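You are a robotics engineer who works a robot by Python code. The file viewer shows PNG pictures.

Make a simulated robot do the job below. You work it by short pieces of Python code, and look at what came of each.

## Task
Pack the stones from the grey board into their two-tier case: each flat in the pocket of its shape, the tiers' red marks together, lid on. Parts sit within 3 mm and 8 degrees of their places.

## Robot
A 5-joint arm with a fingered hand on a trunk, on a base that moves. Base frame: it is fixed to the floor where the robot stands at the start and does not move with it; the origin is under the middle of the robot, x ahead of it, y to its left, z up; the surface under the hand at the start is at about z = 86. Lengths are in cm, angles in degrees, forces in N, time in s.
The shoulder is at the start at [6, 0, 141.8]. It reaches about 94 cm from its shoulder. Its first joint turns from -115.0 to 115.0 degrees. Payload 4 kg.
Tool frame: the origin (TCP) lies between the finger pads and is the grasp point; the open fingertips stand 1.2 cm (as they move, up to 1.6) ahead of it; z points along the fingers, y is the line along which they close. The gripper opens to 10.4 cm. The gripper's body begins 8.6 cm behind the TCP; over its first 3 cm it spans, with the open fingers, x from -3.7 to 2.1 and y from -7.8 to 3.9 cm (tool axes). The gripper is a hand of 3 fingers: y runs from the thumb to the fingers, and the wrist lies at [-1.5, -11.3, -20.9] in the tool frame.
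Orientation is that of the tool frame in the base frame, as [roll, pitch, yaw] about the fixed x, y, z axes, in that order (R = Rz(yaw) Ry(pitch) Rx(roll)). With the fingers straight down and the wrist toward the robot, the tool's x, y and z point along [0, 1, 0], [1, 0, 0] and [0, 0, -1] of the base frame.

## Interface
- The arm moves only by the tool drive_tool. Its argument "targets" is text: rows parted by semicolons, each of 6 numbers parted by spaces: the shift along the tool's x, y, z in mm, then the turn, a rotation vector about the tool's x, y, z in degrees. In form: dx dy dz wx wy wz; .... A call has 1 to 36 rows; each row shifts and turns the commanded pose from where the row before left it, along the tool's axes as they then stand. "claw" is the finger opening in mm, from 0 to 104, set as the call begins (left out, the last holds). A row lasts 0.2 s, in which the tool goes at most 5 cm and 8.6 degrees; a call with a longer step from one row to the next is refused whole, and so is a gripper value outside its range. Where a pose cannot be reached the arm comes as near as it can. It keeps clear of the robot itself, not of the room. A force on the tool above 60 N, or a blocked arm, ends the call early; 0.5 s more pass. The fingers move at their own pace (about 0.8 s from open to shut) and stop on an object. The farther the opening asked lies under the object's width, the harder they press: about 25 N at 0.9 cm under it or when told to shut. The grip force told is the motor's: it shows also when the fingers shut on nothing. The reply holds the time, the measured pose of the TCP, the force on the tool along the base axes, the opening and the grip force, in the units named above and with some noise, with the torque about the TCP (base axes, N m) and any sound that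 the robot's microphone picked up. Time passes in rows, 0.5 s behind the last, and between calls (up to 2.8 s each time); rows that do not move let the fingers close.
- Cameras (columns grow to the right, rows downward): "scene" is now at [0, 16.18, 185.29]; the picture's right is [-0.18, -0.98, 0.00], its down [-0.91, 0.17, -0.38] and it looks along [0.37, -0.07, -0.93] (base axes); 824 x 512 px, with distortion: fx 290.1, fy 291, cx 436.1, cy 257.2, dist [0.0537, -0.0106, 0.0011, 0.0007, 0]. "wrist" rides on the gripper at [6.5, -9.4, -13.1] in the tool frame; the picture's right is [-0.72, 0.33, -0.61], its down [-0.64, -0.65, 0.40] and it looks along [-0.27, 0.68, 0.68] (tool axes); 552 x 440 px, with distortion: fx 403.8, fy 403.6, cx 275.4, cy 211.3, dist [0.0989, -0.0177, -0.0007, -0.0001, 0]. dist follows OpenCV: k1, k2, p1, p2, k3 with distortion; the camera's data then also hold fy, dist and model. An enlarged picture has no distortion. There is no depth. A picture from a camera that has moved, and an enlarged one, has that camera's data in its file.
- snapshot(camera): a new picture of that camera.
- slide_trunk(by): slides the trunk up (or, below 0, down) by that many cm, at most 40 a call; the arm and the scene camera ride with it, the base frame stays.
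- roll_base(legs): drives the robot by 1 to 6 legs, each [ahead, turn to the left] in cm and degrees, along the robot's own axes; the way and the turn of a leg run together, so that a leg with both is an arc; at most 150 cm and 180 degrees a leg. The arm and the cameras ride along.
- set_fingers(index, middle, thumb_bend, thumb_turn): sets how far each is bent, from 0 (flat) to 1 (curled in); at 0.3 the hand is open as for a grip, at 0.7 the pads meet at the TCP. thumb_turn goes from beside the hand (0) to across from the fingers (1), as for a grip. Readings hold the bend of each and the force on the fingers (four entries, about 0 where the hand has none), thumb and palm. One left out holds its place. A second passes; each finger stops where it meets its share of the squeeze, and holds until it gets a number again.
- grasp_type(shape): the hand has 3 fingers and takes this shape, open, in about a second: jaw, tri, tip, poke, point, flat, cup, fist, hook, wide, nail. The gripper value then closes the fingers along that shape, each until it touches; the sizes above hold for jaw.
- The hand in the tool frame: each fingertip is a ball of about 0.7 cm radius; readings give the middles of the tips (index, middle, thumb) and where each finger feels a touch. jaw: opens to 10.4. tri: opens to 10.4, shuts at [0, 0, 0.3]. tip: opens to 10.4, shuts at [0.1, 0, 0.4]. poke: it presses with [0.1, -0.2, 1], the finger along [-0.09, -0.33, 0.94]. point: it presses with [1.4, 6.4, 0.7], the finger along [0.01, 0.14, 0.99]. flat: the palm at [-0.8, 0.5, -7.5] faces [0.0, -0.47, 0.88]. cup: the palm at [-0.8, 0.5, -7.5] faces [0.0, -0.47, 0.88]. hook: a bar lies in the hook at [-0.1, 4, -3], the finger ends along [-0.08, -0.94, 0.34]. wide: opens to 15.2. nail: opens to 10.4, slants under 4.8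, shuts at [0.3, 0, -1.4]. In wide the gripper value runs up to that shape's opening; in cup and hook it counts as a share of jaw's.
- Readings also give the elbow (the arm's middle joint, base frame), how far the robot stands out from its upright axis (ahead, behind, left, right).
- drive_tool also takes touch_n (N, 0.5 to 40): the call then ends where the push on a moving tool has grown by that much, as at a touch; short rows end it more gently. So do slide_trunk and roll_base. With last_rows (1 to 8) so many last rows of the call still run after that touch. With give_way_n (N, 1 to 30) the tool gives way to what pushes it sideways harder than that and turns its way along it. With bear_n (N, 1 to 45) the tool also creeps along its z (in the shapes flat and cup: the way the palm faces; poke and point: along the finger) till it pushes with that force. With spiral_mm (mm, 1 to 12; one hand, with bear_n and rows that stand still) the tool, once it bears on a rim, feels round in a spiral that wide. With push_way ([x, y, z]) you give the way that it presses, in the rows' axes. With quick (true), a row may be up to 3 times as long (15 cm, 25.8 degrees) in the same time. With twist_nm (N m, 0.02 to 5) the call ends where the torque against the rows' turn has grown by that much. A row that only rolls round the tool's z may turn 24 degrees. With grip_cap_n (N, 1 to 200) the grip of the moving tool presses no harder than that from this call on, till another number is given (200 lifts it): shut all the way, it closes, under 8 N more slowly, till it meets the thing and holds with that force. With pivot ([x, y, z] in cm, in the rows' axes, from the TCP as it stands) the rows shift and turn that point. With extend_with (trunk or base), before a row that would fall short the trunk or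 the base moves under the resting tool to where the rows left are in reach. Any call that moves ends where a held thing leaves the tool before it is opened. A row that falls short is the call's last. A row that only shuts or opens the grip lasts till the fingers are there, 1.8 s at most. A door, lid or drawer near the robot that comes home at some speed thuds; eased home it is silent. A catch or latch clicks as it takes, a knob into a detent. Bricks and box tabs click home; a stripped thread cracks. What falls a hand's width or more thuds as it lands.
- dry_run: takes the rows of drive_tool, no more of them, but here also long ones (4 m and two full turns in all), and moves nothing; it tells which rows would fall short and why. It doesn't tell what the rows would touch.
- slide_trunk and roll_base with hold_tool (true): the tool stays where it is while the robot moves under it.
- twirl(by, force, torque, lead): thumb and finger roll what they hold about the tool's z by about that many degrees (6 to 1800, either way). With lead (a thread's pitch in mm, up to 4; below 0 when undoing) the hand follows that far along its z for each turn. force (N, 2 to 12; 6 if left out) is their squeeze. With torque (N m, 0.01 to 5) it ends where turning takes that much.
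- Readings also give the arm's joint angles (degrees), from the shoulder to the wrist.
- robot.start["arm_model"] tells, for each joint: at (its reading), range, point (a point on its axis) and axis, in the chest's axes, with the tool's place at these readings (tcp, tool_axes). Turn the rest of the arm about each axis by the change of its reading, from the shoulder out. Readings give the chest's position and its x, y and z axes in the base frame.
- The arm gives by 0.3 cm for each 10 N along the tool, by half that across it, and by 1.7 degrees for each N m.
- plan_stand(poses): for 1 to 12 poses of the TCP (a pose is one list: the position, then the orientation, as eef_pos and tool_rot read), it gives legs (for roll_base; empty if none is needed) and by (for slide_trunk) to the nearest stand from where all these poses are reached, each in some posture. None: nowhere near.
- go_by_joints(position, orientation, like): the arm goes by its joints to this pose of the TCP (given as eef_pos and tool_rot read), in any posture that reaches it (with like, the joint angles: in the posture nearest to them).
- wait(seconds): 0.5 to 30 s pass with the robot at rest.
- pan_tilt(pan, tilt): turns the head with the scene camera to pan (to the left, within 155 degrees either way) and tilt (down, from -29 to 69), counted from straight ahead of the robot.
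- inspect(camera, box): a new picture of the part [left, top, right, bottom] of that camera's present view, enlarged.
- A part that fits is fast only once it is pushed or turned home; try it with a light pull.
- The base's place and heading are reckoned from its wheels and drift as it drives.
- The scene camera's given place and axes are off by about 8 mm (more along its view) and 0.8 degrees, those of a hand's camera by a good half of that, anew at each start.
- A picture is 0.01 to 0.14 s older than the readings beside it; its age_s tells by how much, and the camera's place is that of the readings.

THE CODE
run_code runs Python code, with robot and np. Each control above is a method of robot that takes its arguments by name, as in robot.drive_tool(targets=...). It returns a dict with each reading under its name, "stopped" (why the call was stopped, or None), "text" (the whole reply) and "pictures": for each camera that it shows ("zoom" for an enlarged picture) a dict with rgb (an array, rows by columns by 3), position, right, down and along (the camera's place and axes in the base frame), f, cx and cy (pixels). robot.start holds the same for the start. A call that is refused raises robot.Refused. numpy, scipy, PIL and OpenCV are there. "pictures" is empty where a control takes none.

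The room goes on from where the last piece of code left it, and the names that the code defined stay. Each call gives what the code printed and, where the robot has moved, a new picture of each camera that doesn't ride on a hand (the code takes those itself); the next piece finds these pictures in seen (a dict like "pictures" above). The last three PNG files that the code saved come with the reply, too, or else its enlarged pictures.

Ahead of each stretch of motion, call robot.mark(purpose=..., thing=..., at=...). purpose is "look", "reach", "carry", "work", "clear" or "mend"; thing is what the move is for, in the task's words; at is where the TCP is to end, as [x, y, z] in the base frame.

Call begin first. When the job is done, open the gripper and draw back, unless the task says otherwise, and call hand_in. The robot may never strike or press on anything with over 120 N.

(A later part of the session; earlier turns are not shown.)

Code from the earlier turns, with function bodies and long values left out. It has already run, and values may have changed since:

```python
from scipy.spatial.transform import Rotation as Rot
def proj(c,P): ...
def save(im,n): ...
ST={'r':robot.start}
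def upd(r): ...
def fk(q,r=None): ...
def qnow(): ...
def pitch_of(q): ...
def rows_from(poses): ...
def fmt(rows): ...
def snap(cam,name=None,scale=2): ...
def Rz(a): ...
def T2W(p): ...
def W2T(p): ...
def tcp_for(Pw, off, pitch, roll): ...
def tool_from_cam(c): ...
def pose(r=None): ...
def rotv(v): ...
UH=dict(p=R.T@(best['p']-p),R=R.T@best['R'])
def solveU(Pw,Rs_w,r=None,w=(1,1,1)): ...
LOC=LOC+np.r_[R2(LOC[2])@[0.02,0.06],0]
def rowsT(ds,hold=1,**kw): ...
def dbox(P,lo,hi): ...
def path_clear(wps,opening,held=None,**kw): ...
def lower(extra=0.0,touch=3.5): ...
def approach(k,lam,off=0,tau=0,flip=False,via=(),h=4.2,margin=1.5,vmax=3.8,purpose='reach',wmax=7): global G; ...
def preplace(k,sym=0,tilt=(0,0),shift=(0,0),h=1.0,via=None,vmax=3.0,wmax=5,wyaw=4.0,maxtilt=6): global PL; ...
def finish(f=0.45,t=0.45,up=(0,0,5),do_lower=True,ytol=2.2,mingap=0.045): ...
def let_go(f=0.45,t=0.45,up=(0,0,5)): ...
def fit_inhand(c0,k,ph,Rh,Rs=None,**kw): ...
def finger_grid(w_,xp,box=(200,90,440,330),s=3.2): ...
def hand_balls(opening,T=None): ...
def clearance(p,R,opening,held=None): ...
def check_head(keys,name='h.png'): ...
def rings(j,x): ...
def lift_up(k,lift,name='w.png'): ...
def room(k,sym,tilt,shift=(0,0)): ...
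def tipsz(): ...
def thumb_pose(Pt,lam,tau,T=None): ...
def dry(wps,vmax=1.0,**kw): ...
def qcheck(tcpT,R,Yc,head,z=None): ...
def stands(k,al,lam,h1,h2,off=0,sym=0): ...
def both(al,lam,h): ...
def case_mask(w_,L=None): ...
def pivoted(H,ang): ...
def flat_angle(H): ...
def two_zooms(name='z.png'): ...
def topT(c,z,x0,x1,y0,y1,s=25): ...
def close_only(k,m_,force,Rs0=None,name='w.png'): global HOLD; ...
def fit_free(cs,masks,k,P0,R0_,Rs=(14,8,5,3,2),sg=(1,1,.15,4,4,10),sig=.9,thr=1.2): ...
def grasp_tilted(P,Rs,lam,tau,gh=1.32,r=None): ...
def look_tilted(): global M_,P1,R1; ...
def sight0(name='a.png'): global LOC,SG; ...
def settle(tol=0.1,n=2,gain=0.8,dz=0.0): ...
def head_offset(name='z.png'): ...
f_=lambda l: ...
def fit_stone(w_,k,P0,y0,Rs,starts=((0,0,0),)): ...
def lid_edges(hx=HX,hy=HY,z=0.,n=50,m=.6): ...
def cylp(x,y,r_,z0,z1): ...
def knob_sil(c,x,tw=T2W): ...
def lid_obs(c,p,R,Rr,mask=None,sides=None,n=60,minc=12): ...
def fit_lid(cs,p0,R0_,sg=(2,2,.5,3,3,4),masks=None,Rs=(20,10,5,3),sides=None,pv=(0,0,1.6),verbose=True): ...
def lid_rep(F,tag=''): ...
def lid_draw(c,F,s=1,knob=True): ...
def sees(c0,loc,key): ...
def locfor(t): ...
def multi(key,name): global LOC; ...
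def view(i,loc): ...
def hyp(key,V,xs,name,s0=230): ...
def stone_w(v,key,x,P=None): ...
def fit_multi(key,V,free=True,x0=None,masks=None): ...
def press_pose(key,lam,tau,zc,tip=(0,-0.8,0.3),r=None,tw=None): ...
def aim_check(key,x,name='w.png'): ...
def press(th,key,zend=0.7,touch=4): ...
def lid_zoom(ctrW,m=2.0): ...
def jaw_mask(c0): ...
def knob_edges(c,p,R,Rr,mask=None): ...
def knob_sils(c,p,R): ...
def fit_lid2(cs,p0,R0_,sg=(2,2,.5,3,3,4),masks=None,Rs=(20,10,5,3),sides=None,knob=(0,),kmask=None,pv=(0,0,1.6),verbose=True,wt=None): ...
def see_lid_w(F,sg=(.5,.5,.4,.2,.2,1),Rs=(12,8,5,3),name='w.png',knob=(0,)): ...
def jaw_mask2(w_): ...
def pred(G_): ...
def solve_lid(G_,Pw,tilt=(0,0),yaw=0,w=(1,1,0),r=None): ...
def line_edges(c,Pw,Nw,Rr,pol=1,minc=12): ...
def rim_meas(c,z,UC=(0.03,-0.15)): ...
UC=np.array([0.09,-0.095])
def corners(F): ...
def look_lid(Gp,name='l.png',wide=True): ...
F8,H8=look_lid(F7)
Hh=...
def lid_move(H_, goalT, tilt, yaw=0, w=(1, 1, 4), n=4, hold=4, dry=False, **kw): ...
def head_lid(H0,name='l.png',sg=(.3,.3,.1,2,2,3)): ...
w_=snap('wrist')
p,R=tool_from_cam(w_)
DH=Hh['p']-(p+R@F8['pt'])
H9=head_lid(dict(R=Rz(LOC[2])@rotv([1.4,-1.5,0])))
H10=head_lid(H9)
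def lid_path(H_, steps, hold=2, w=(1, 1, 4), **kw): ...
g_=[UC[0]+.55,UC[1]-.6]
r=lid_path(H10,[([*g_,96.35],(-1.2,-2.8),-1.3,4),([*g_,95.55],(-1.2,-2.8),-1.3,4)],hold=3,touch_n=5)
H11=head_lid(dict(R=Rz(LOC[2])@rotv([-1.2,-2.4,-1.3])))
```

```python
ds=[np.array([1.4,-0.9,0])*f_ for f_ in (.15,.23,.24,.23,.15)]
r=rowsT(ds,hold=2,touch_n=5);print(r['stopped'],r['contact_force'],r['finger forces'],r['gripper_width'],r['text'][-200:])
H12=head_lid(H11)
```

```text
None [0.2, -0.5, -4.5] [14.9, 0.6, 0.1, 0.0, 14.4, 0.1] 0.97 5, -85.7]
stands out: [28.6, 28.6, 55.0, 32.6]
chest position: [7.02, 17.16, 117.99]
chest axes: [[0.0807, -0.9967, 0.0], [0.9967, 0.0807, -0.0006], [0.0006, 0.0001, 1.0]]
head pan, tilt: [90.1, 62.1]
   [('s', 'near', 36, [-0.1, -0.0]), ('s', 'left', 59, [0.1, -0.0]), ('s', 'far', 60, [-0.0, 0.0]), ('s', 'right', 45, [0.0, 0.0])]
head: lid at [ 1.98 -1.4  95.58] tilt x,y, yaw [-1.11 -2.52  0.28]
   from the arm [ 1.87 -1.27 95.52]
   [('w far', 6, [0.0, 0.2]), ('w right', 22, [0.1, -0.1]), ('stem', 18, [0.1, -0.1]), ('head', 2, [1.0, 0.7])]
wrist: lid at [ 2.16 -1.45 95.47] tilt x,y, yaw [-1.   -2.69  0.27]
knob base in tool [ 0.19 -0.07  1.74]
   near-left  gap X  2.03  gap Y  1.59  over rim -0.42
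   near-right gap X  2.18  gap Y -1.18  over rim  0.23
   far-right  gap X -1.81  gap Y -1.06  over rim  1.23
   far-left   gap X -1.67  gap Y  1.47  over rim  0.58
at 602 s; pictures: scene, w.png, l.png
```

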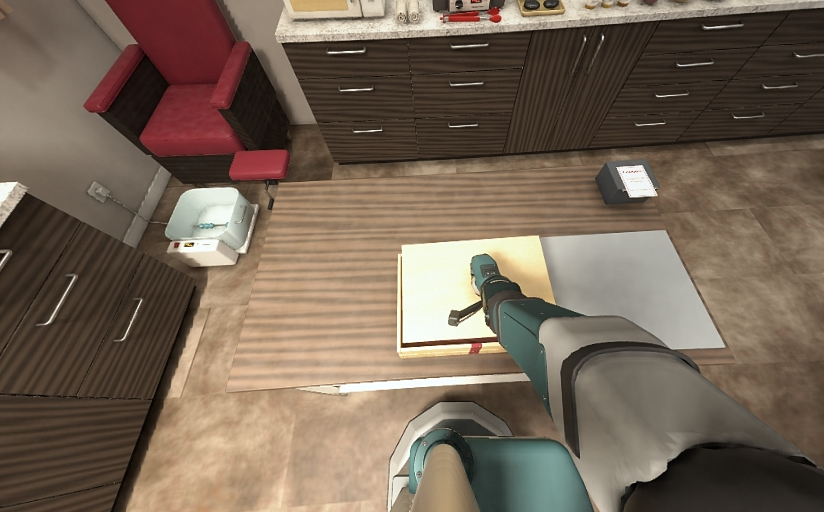

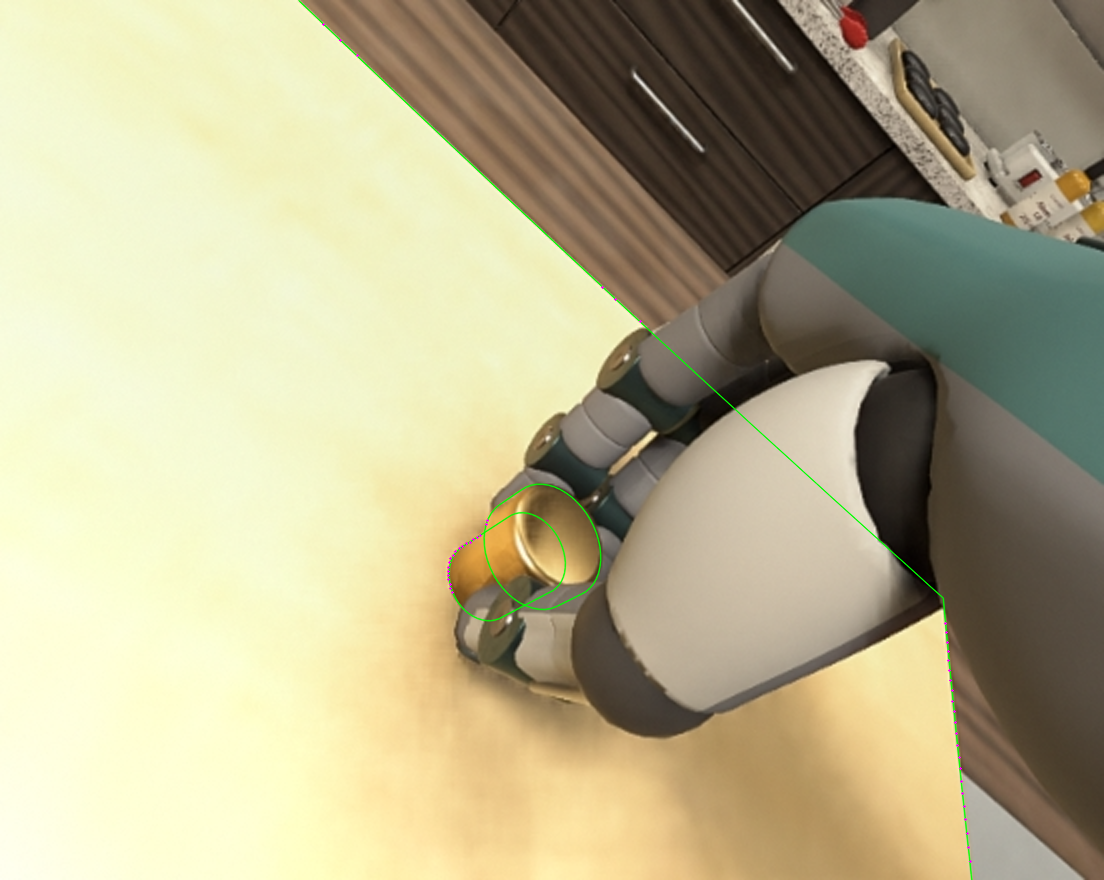

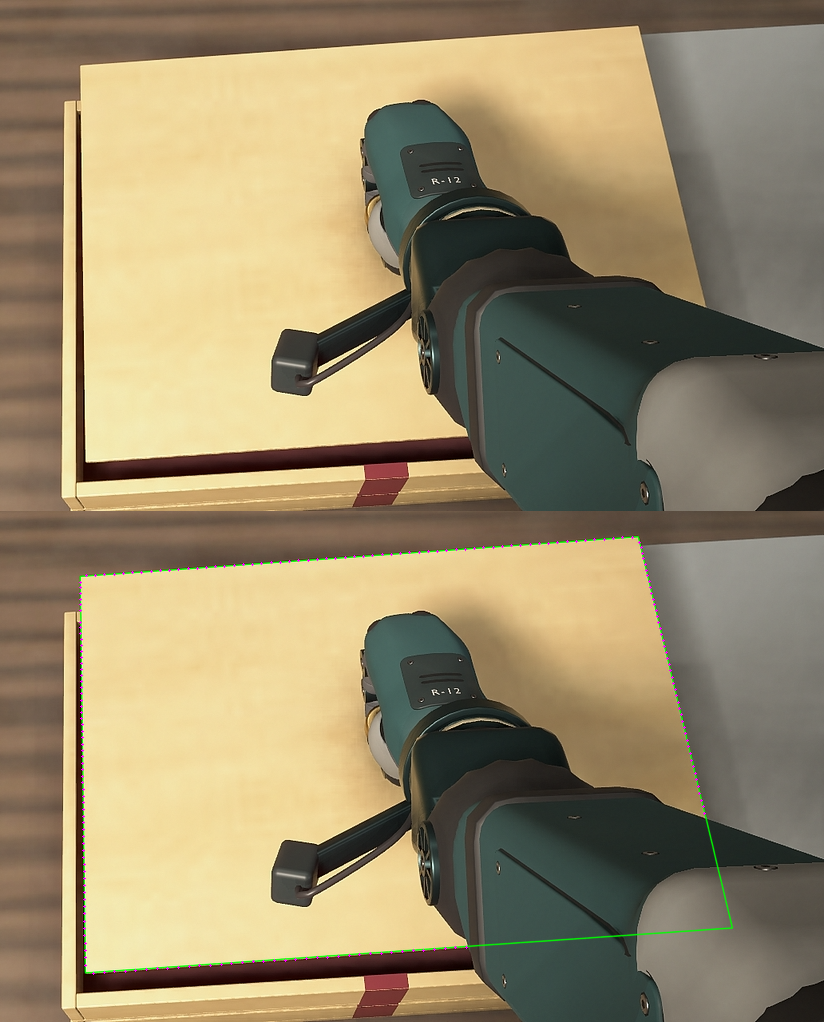

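```python
D_=np.array([UC[0]-.1,UC[1]+.07])-W2T(H12['p'])[:2];print(D_)
ds=[[D_[0]*f_,D_[1]*f_,z_] for f_,z_ in zip((.03,.12,.19,.2,.18,.13,.09,.06),(.14,.08,0,0,0,0,0,0))]
r=rowsT(ds,hold=2,touch_n=5);print(r['stopped'],r['contact_force'],r['finger forces'],r['gripper_width'],[l for l in r['text'].split('\n') if 'sound' in l.lower()])
H13=head_lid(H12)
```

```text
[-1.99  1.38]
None [-0.3, -0.1, -4.8] [16.8, 5.0, 0.0, 0.0, 15.6, 0.1] 1.08 []
   [('s', 'near', 32, [-0.2, -0.2]), ('s', 'left', 57, [0.1, -0.2]), ('s', 'far', 58, [-0.1, 0.0]), ('s', 'right', 53, [-0.1, 0.1])]
head: lid at [-0.08 -0.01 95.81] tilt x,y, yaw [-0.36 -2.15  5.32]
   from the arm [-0.16  0.09 95.83]
   [('w right', 20, [-0.0, -0.0]), ('stem', 22, [0.1, -0.1]), ('head', 3, [0.8, 0.7])]
wrist: lid at [ 0.15 -0.07 95.74] tilt x,y, yaw [-0.49 -2.11  5.34]
knob base in tool [ 0.21 -0.05  1.79]
   near-left  gap X -1.48  gap Y  1.25  over rim  0.08
   near-right gap X  1.65  gap Y -0.71  over rim  0.35
   far-right  gap X -1.20  gap Y  1.41  over rim  1.20
   far-left   gap X  1.93  gap Y -0.86  over rim  0.93
at 605 s; pictures: scene, w.png, l.png
```

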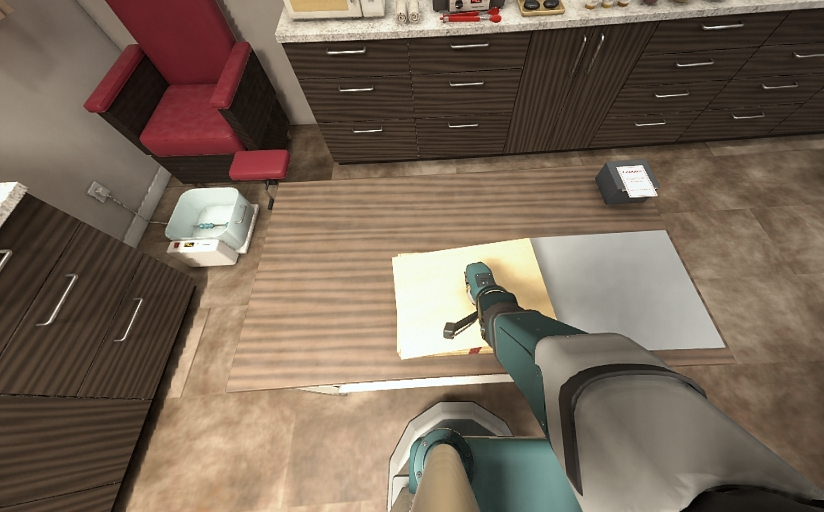

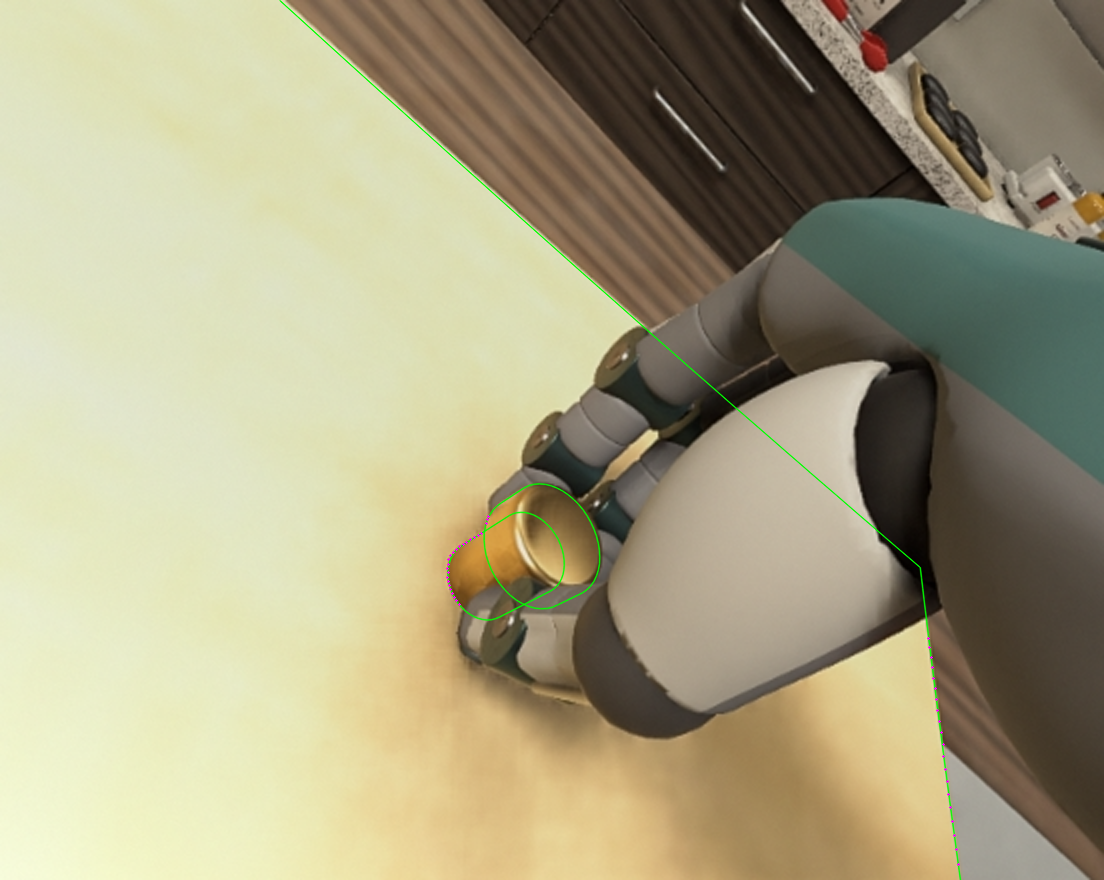

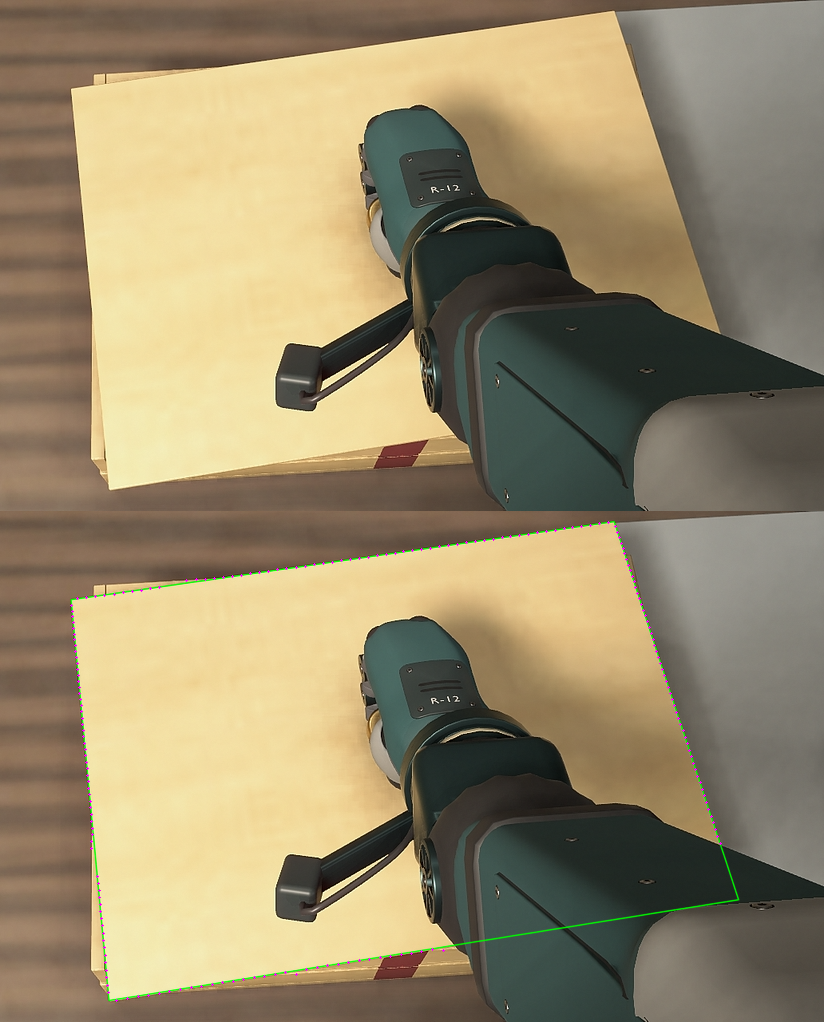

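```python
def lid_steps(H_,steps,hold=2,**kw):
    # steps: (lid centre in the table frame, pitch change, roll change, rows)
    q=qnow();p,R=fk(q);pt=H_['G']['pt'];dp=H_['p']-(p+R@pt);ps=[(p,R)];c0=W2T(H_['p']);a0=np.zeros(2)
    for g_,dpi,dro,n in steps:
        g_=np.array(g_,float);a1=np.array([dpi,dro],float)
        for t_ in np.linspace(0,1,n+1)[1:]:
            a_=a0+(a1-a0)*t_;tp,R_,qq,e=tcp_for(T2W(c0+(g_-c0)*t_)-dp,pt,pitch_of(q)+a_[0],q[6]+a_[1]);ps.append((tp,R_))
        c0,a0=g_,a1
    r=upd(robot.drive_tool(targets=fmt(rows_from(ps)+[np.zeros(6)]*hold),**kw));print(r['stopped'],'F',r['contact_force'],r['finger forces'],r['gripper_width'],qnow(),[l for l in r['text'].split('\n') if 'sound' in l.lower() or 'click' in l.lower()]);return r
print(qnow(),pitch_of(qnow()))
robot.mark(purpose='mend',thing='lid',at=[float(v) for v in T2W([UC[0],UC[1],96.4])])
r=lid_steps(H13,[([UC[0]+.2,UC[1],96.25],0,.5,2),([UC[0]+1.7,UC[1],96.3],.5,2,4),([UC[0]+1.7,UC[1],95.5],3.5,2,5)],hold=2,touch_n=5)
H14=head_lid(dict(R=Rz(LOC[2])@rotv([0,-3.3,0.5])))
```

```text
[-93.6  23.2   0.  131.8   0.  -18.1   0.1] 46.900000000000006
None F [-0.3, -0.4, -3.9] [14.4, 3.8, 0.0, 0.0, 14.6, 0.0] 0.96 [-93.3  25.8   0.  125.8   0.  -11.6   2.1] []
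   [('s', 'near', 38, [-0.1, 0.0]), ('s', 'left', 53, [0.1, -0.0]), ('s', 'far', 60, [0.0, -0.0]), ('s', 'right', 37, [-0.1, 0.0])]
head: lid at [ 1.88 -0.3  95.51] tilt x,y, yaw [ 0.11  0.62 -3.38]
   from the arm [ 1.84 -0.15 95.6 ]
   [('w far', 19, [0.1, 0.0]), ('w right', 20, [0.1, -0.1]), ('stem', 20, [-0.0, -0.1]), ('head', 3, [1.0, 0.7])]
wrist: lid at [ 2.1  -0.45 95.58] tilt x,y, yaw [ 0.17  0.43 -3.43]
knob base in tool [ 0.08 -0.09  1.71]
   near-left  gap X  2.97  gap Y -0.24  over rim  0.49
   near-right gap X  0.98  gap Y  0.70  over rim  0.44
   far-right  gap X -0.60  gap Y -0.65  over rim  0.19
   far-left   gap X -2.59  gap Y  1.11  over rim  0.25
at 607 s; pictures: scene, w.png, l.png
```

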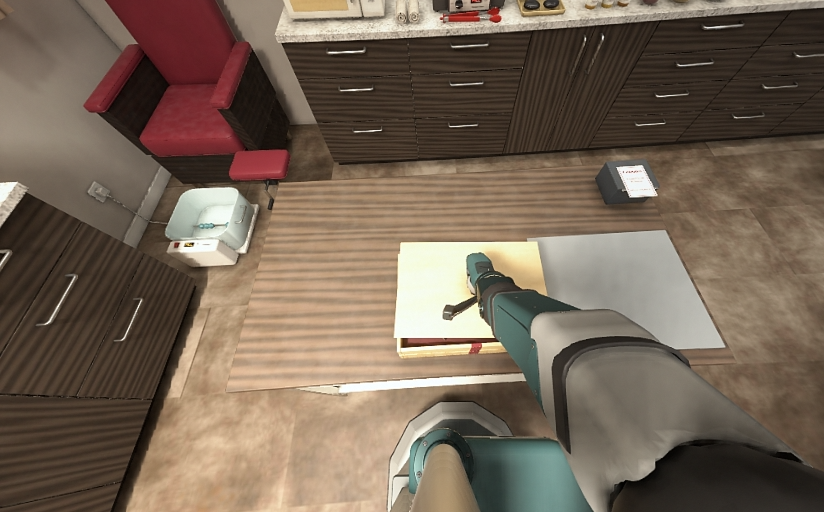

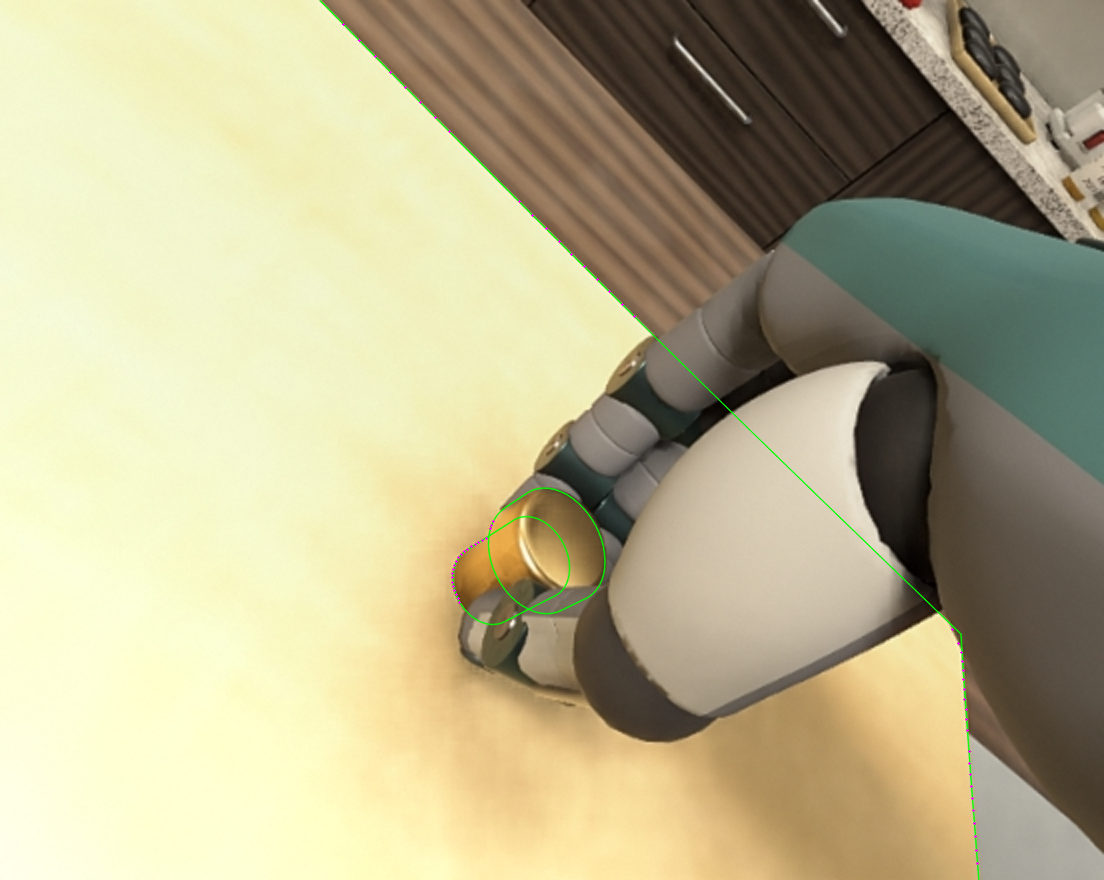

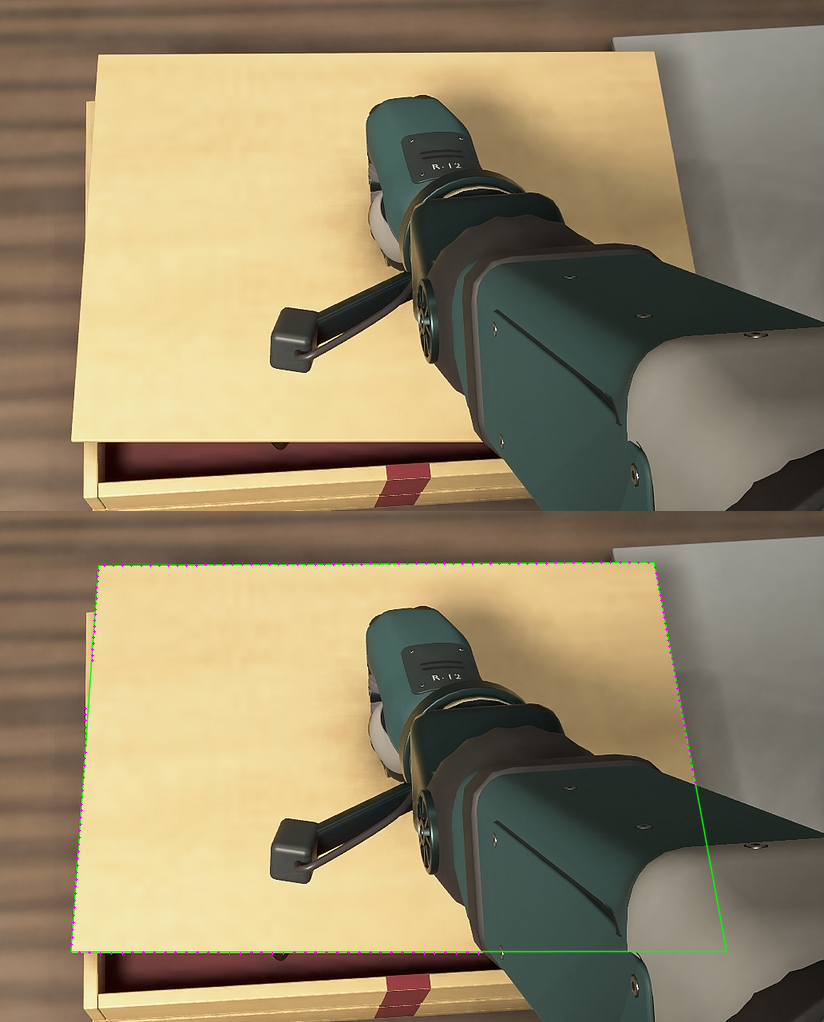

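```python
r=lid_steps(H14,[([1.85,-0.38,95.5],-6.7,0,6)],hold=2,touch_n=5)
H15=head_lid(dict(R=Rz(LOC[2])@rotv([0,-3.3,-1.5])))
```

```text
None F [0.3, 0.8, -3.8] [15.5, 2.8, 0.1, 0.0, 14.9, 0.0] 0.95 [-93.2  25.9   0.  130.3   0.  -22.4   2. ] []
   [('s', 'near', 35, [-0.0, -0.0]), ('s', 'left', 53, [0.1, -0.1]), ('s', 'far', 60, [-0.0, -0.0]), ('s', 'right', 46, [0.0, 0.0])]
head: lid at [ 1.74 -0.28 95.47] tilt x,y, yaw [ 0.78 -2.04 -2.53]
   from the arm [ 1.72 -0.22 95.46]
   [('w right', 21, [-0.0, 0.0]), ('stem', 22, [-0.1, -0.1]), ('head', 2, [0.9, 0.8])]
wrist: lid at [ 1.99 -0.51 95.37] tilt x,y, yaw [ 0.56 -2.1  -2.59]
knob base in tool [ 0.09 -0.1   1.77]
   near-left  gap X  2.61  gap Y -0.11  over rim  0.15
   near-right gap X  1.12  gap Y  0.55  over rim -0.34
   far-right  gap X -0.75  gap Y -0.46  over rim  0.46
   far-left   gap X -2.23  gap Y  0.90  over rim  0.95
at 609 s; pictures: scene, w.png, l.png
```

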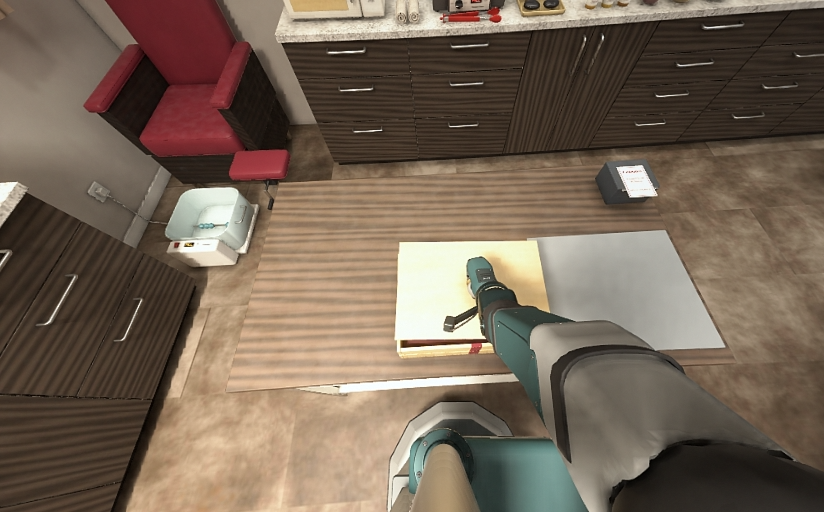

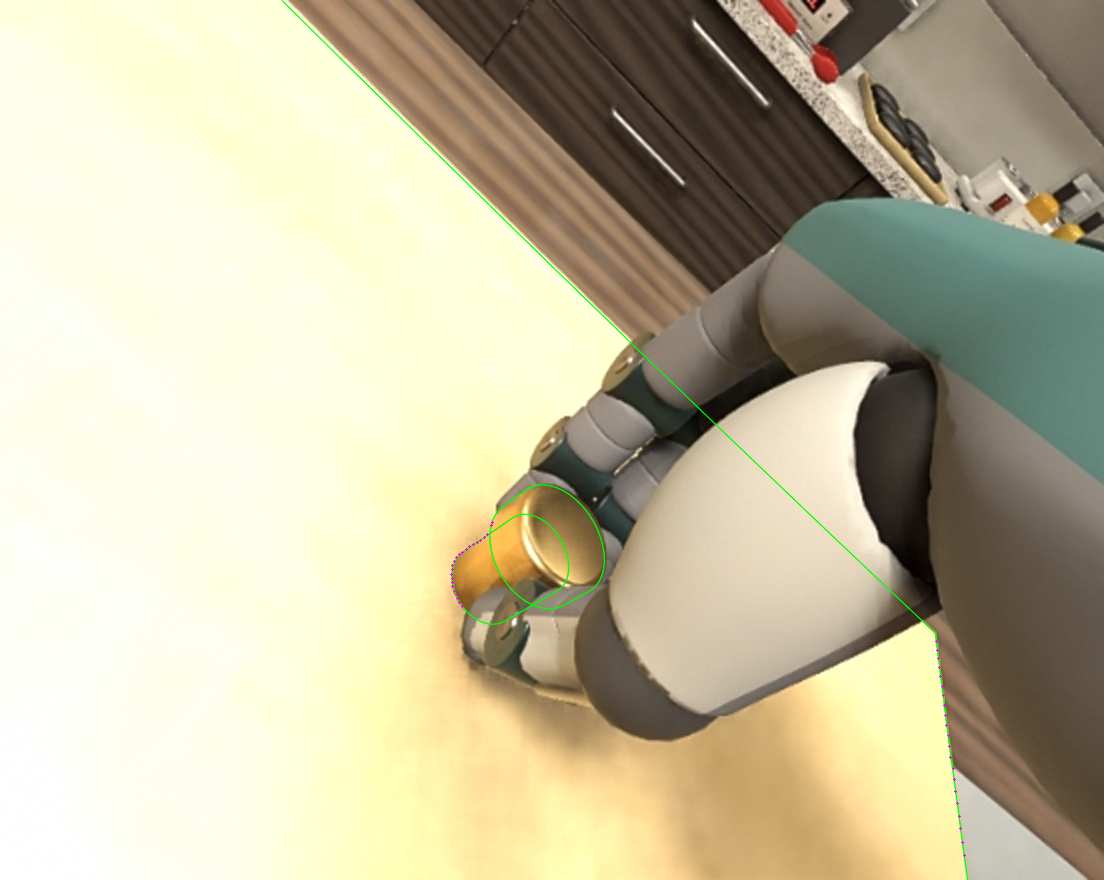

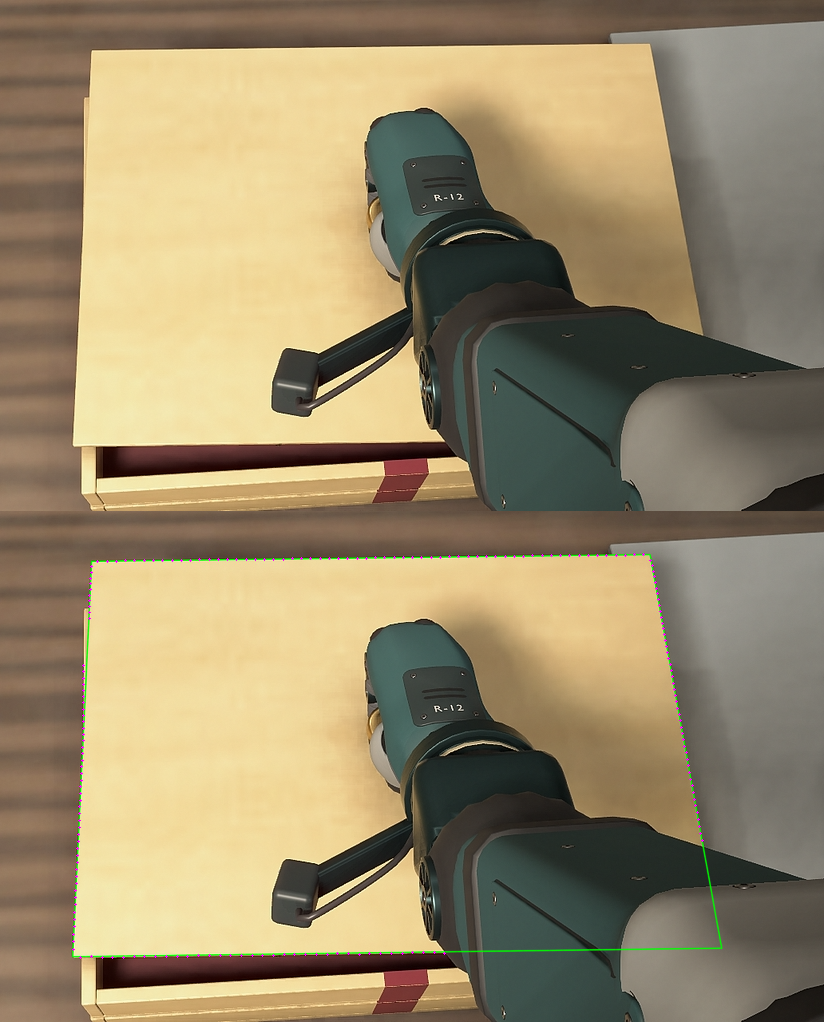

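```python
robot.mark(purpose='carry',thing='lid',at=[float(v) for v in T2W([UC[0],UC[1],96.4])])
D_=np.array([UC[0]-.17,UC[1]-.03])-W2T(H15['p'])[:2];print(D_)
ds=[[D_[0]*f_,D_[1]*f_,0] for f_ in (.1,.17,.19,.18,.14,.1,.07,.05)]
r=rowsT(ds,hold=2,touch_n=4);print(r['stopped'],r['contact_force'],r['finger forces'],r['gripper_width'],[l for l in r['text'].split('\n') if 'sound' in l.lower()])
H16=head_lid(dict(R=Rz(LOC[2])@rotv([0,-3.0,-0.5])))
```

```text
[-1.82  0.15]
None [1.1, -0.2, -4.6] [14.8, 3.1, 0.0, 0.0, 14.3, 0.0] 0.95 []
   [('s', 'near', 32, [-0.1, -0.1]), ('s', 'left', 60, [0.1, -0.1]), ('s', 'far', 60, [-0.0, -0.0]), ('s', 'right', 52, [-0.0, 0.1])]
head: lid at [-0.   -0.2  95.48] tilt x,y, yaw [-0.15 -3.33 -0.08]
   from the arm [-0.01  0.09 95.51]
   [('w right', 22, [-0.0, 0.0]), ('stem', 20, [-0.0, -0.1]), ('head', 1, [1.0, nan])]
wrist: lid at [ 0.27 -0.21 95.45] tilt x,y, yaw [-0.21 -3.35 -0.12]
knob base in tool [ 0.07 -0.07  1.74]
   near-left  gap X  0.17  gap Y  0.29  over rim -0.40
   near-right gap X  0.12  gap Y  0.11  over rim -0.31
   far-right  gap X  0.26  gap Y  0.08  over rim  1.01
   far-left   gap X  0.21  gap Y  0.32  over rim  0.92
at 611 s; pictures: scene, w.png, l.png
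```

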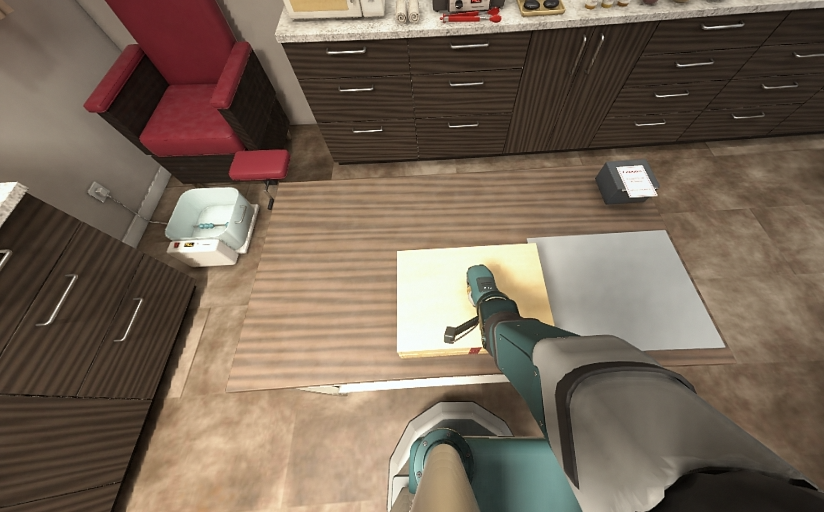

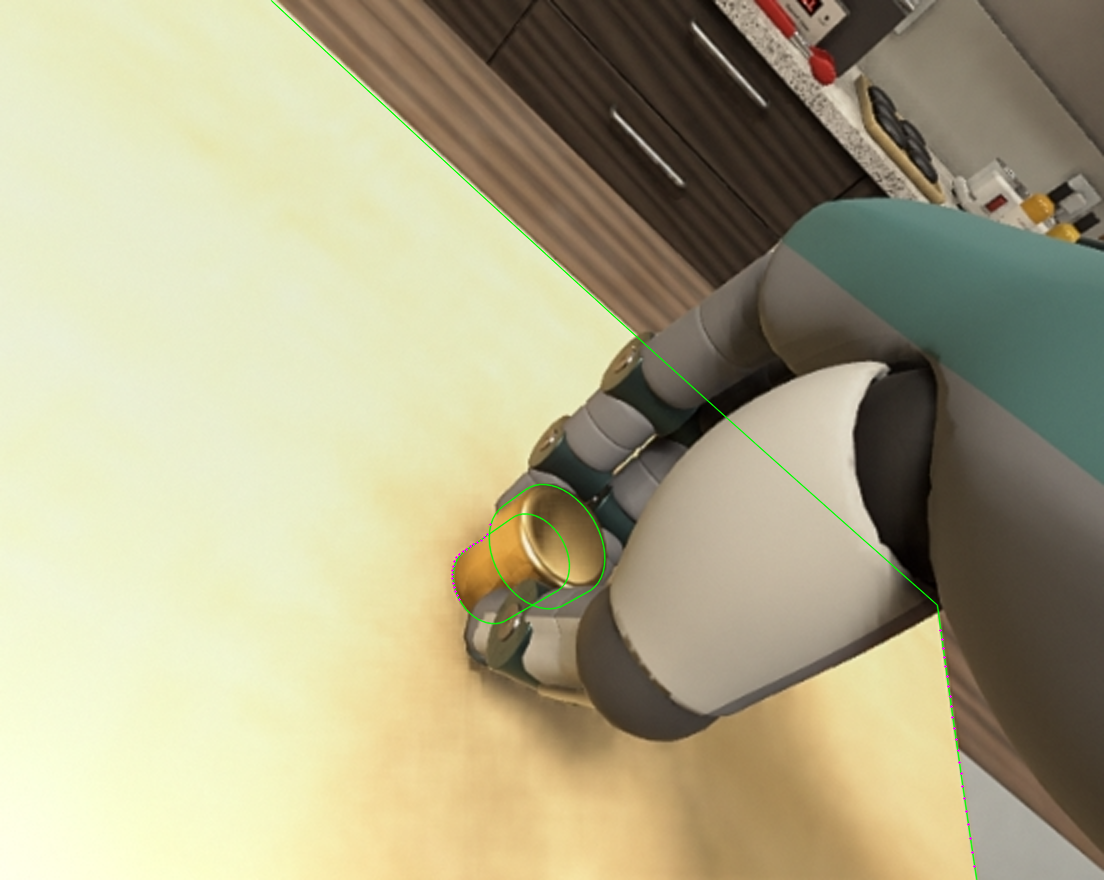

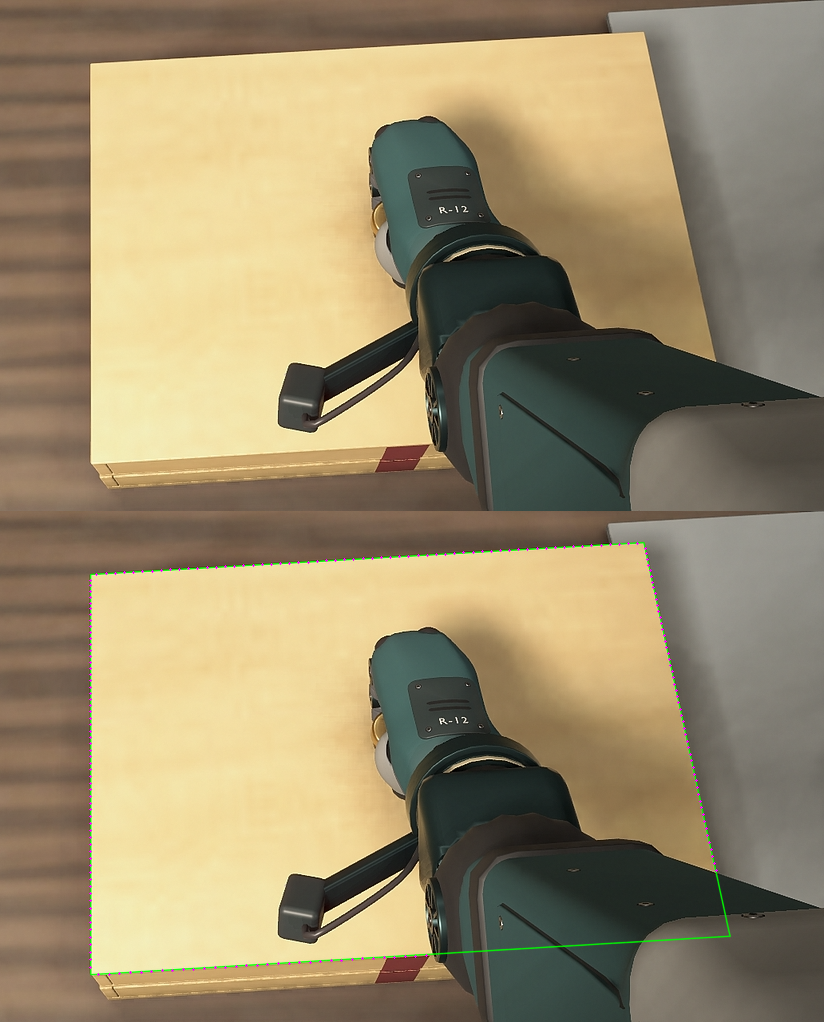

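```python
r=lid_steps(H16,[([0.01,-0.12,95.2],1.0,0,2),([0.03,-0.11,94.77],3.0,0,4),([0.03,-0.11,94.25],3.3,0,4)],hold=2,touch_n=11)
print(r['text'][:700])
H17=head_lid(dict(R=Rz(LOC[2])),sg=(.3,.3,.3,2,2,3))
```

```text
None F [0.2, -1.6, 3.7] [14.5, 2.5, 0.0, 0.1, 15.1, 0.1] 1.0 [-93.6  25.5   0.  131.7   0.  -20.8   2.4] []
time_s: 614.0
eef_pos: [55.63, 19.71, 96.31]
tool_rot: [173.3, -1.5, 96.5]
contact_force: [0.2, -1.6, 3.7]
mean force: [0.44, -1.76, 4.53]
moment: [-0.03, 0.15, -0.05]
gripper_width: 1.0
grip_force: 16.9
shape: jaw
bend: [0.67, 0.71, 0.63, 1.0]
finger forces: [14.5, 2.5, 0.0, 0.1, 15.1, 0.1]
fingertips: [[0.5, 1.3, 0.36], [-1.12, 0.57, 0.31], [-0.13, -1.39, 0.25]]
touch: [[0.51, 1.02, 0.06], [-0.62, 0.26, 0.32], [0.0, -1.04, 0.22]]
joint angles: [-93.6, 25.5, 0.0, 131.7, 0.0, -20.8, 2.4]
elbow: [25.35, 13.78, 146.74]
joints allow a turn about the tool's z of: [0.0, 0.0]
trunk travel left (down, up): [-69.3, 29.7]
robot x, y, heading: [7.04, 17.15, -85.7]
stands out: [28.6, 28.6, 53.0, 32.6]

   [('s', 'near', 34, [-0.1, -0.1]), ('s', 'left', 60, [0.2, -0.1]), ('s', 'far', 60, [-0.0, -0.0]), ('s', 'right', 48, [-0.0, 0.1])]
head: lid at [ 0.08 -0.04 94.74] tilt x,y, yaw [-0.14  0.18 -0.05]
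   from the arm [-0.02  0.08 94.65]
   [('w far', 4, [0.2, 0.4]), ('w right', 21, [0.1, -0.1]), ('stem', 20, [-0.0, -0.1]), ('head', 1, [1.3, nan])]
wrist: lid at [ 0.26 -0.22 94.67] tilt x,y, yaw [-0.09 -0.08  0.02]
knob base in tool [ 0.08 -0.06  1.67]
   near-left  gap X  0.18  gap Y  0.13  over rim -0.44
   near-right gap X  0.15  gap Y  0.27  over rim -0.36
   far-right  gap X  0.19  gap Y  0.25  over rim -0.43
   far-left   gap X  0.16  gap Y  0.15  over rim -0.51
at 614 s; pictures: scene, w.png, l.png
```

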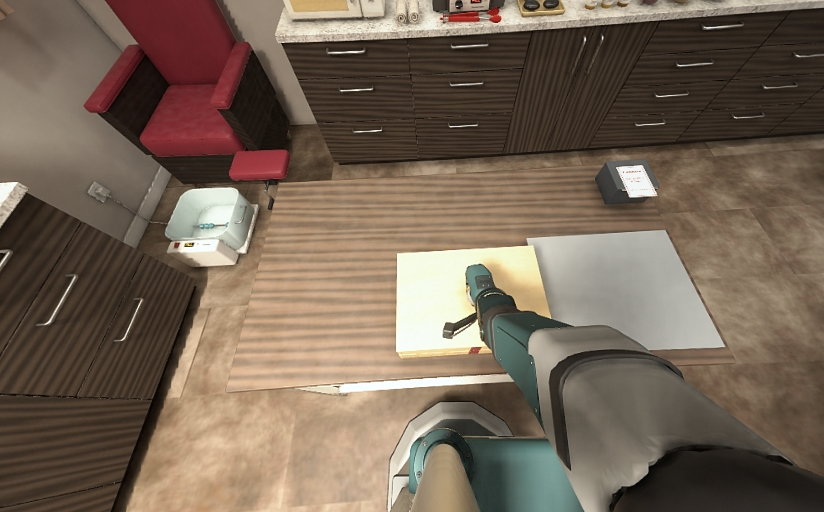

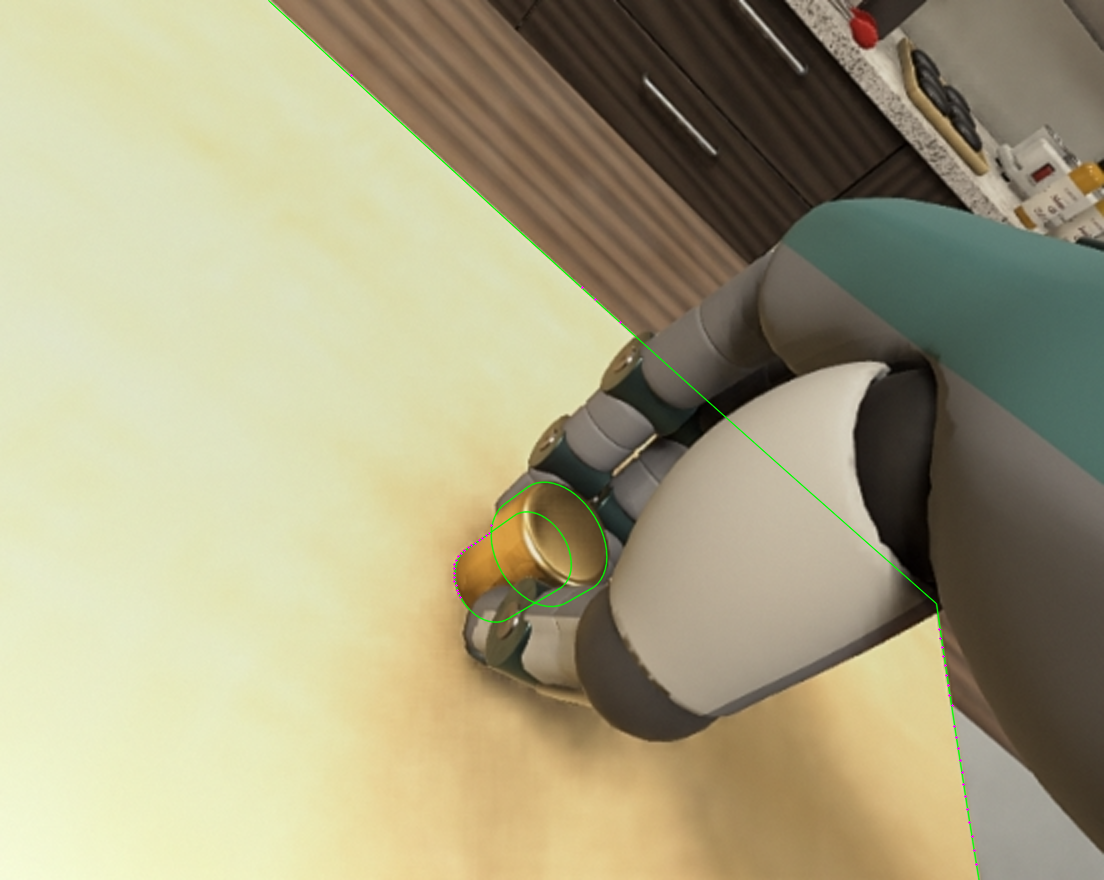

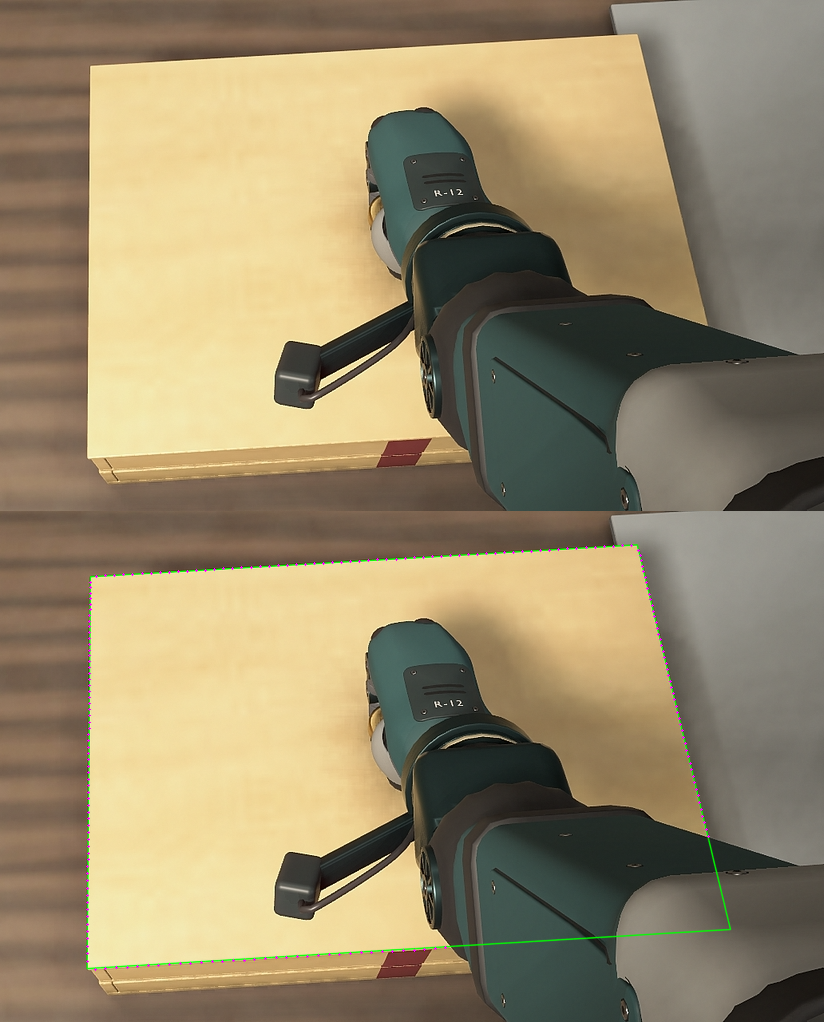

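```python
robot.mark(purpose='work',thing='lid',at=[float(v) for v in pose()[0]-[0,0,0.2]])
r=rowsT([[0,0,-.2]]*4,hold=1,touch_n=14);print(r['stopped'],r['contact_force'],r.get('mean force'),r['finger forces'],r['gripper_width'],[l for l in r['text'].split('\n') if 'sound' in l.lower() or 'click' in l.lower()])
H18=head_lid(dict(R=Rz(LOC[2])),sg=(.3,.3,.4,2,2,3))
```

```text
stopped in row 4: the force on the tool changed by as much as was asked; the commanded pose now lies on the row's line, as far along as the tool got [0.8, -1.2, 0.4] None [12.5, 2.8, 0.0, 0.0, 13.7, 0.0] 1.01 []
   [('s', 'near', 31, [0.1, 0.2]), ('s', 'left', 60, [-0.3, 0.2]), ('s', 'far', 60, [0.1, 0.1]), ('s', 'right', 47, [0.1, -0.3])]
head: lid at [ 0.11 -0.03 94.78] tilt x,y, yaw [ 0.08 -0.58  0.03]
   from the arm [ 0.18  0.08 94.69]
   [('w far', 10, [-0.1, 0.0]), ('w right', 20, [0.1, -0.1]), ('stem', 21, [-0.1, 0.0]), ('head', 0, [nan, nan])]
wrist: lid at [ 0.53 -0.14 94.74] tilt x,y, yaw [-0.02 -0.23  0.06]
knob base in tool [0.16 0.01 1.66]
   near-left  gap X  0.19  gap Y  0.14  over rim -0.48
   near-right gap X  0.21  gap Y  0.26  over rim -0.53
   far-right  gap X  0.13  gap Y  0.27  over rim -0.30
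   far-left   gap X  0.15  gap Y  0.13  over rim -0.25
at 615 s; pictures: scene, w.png, l.png
```

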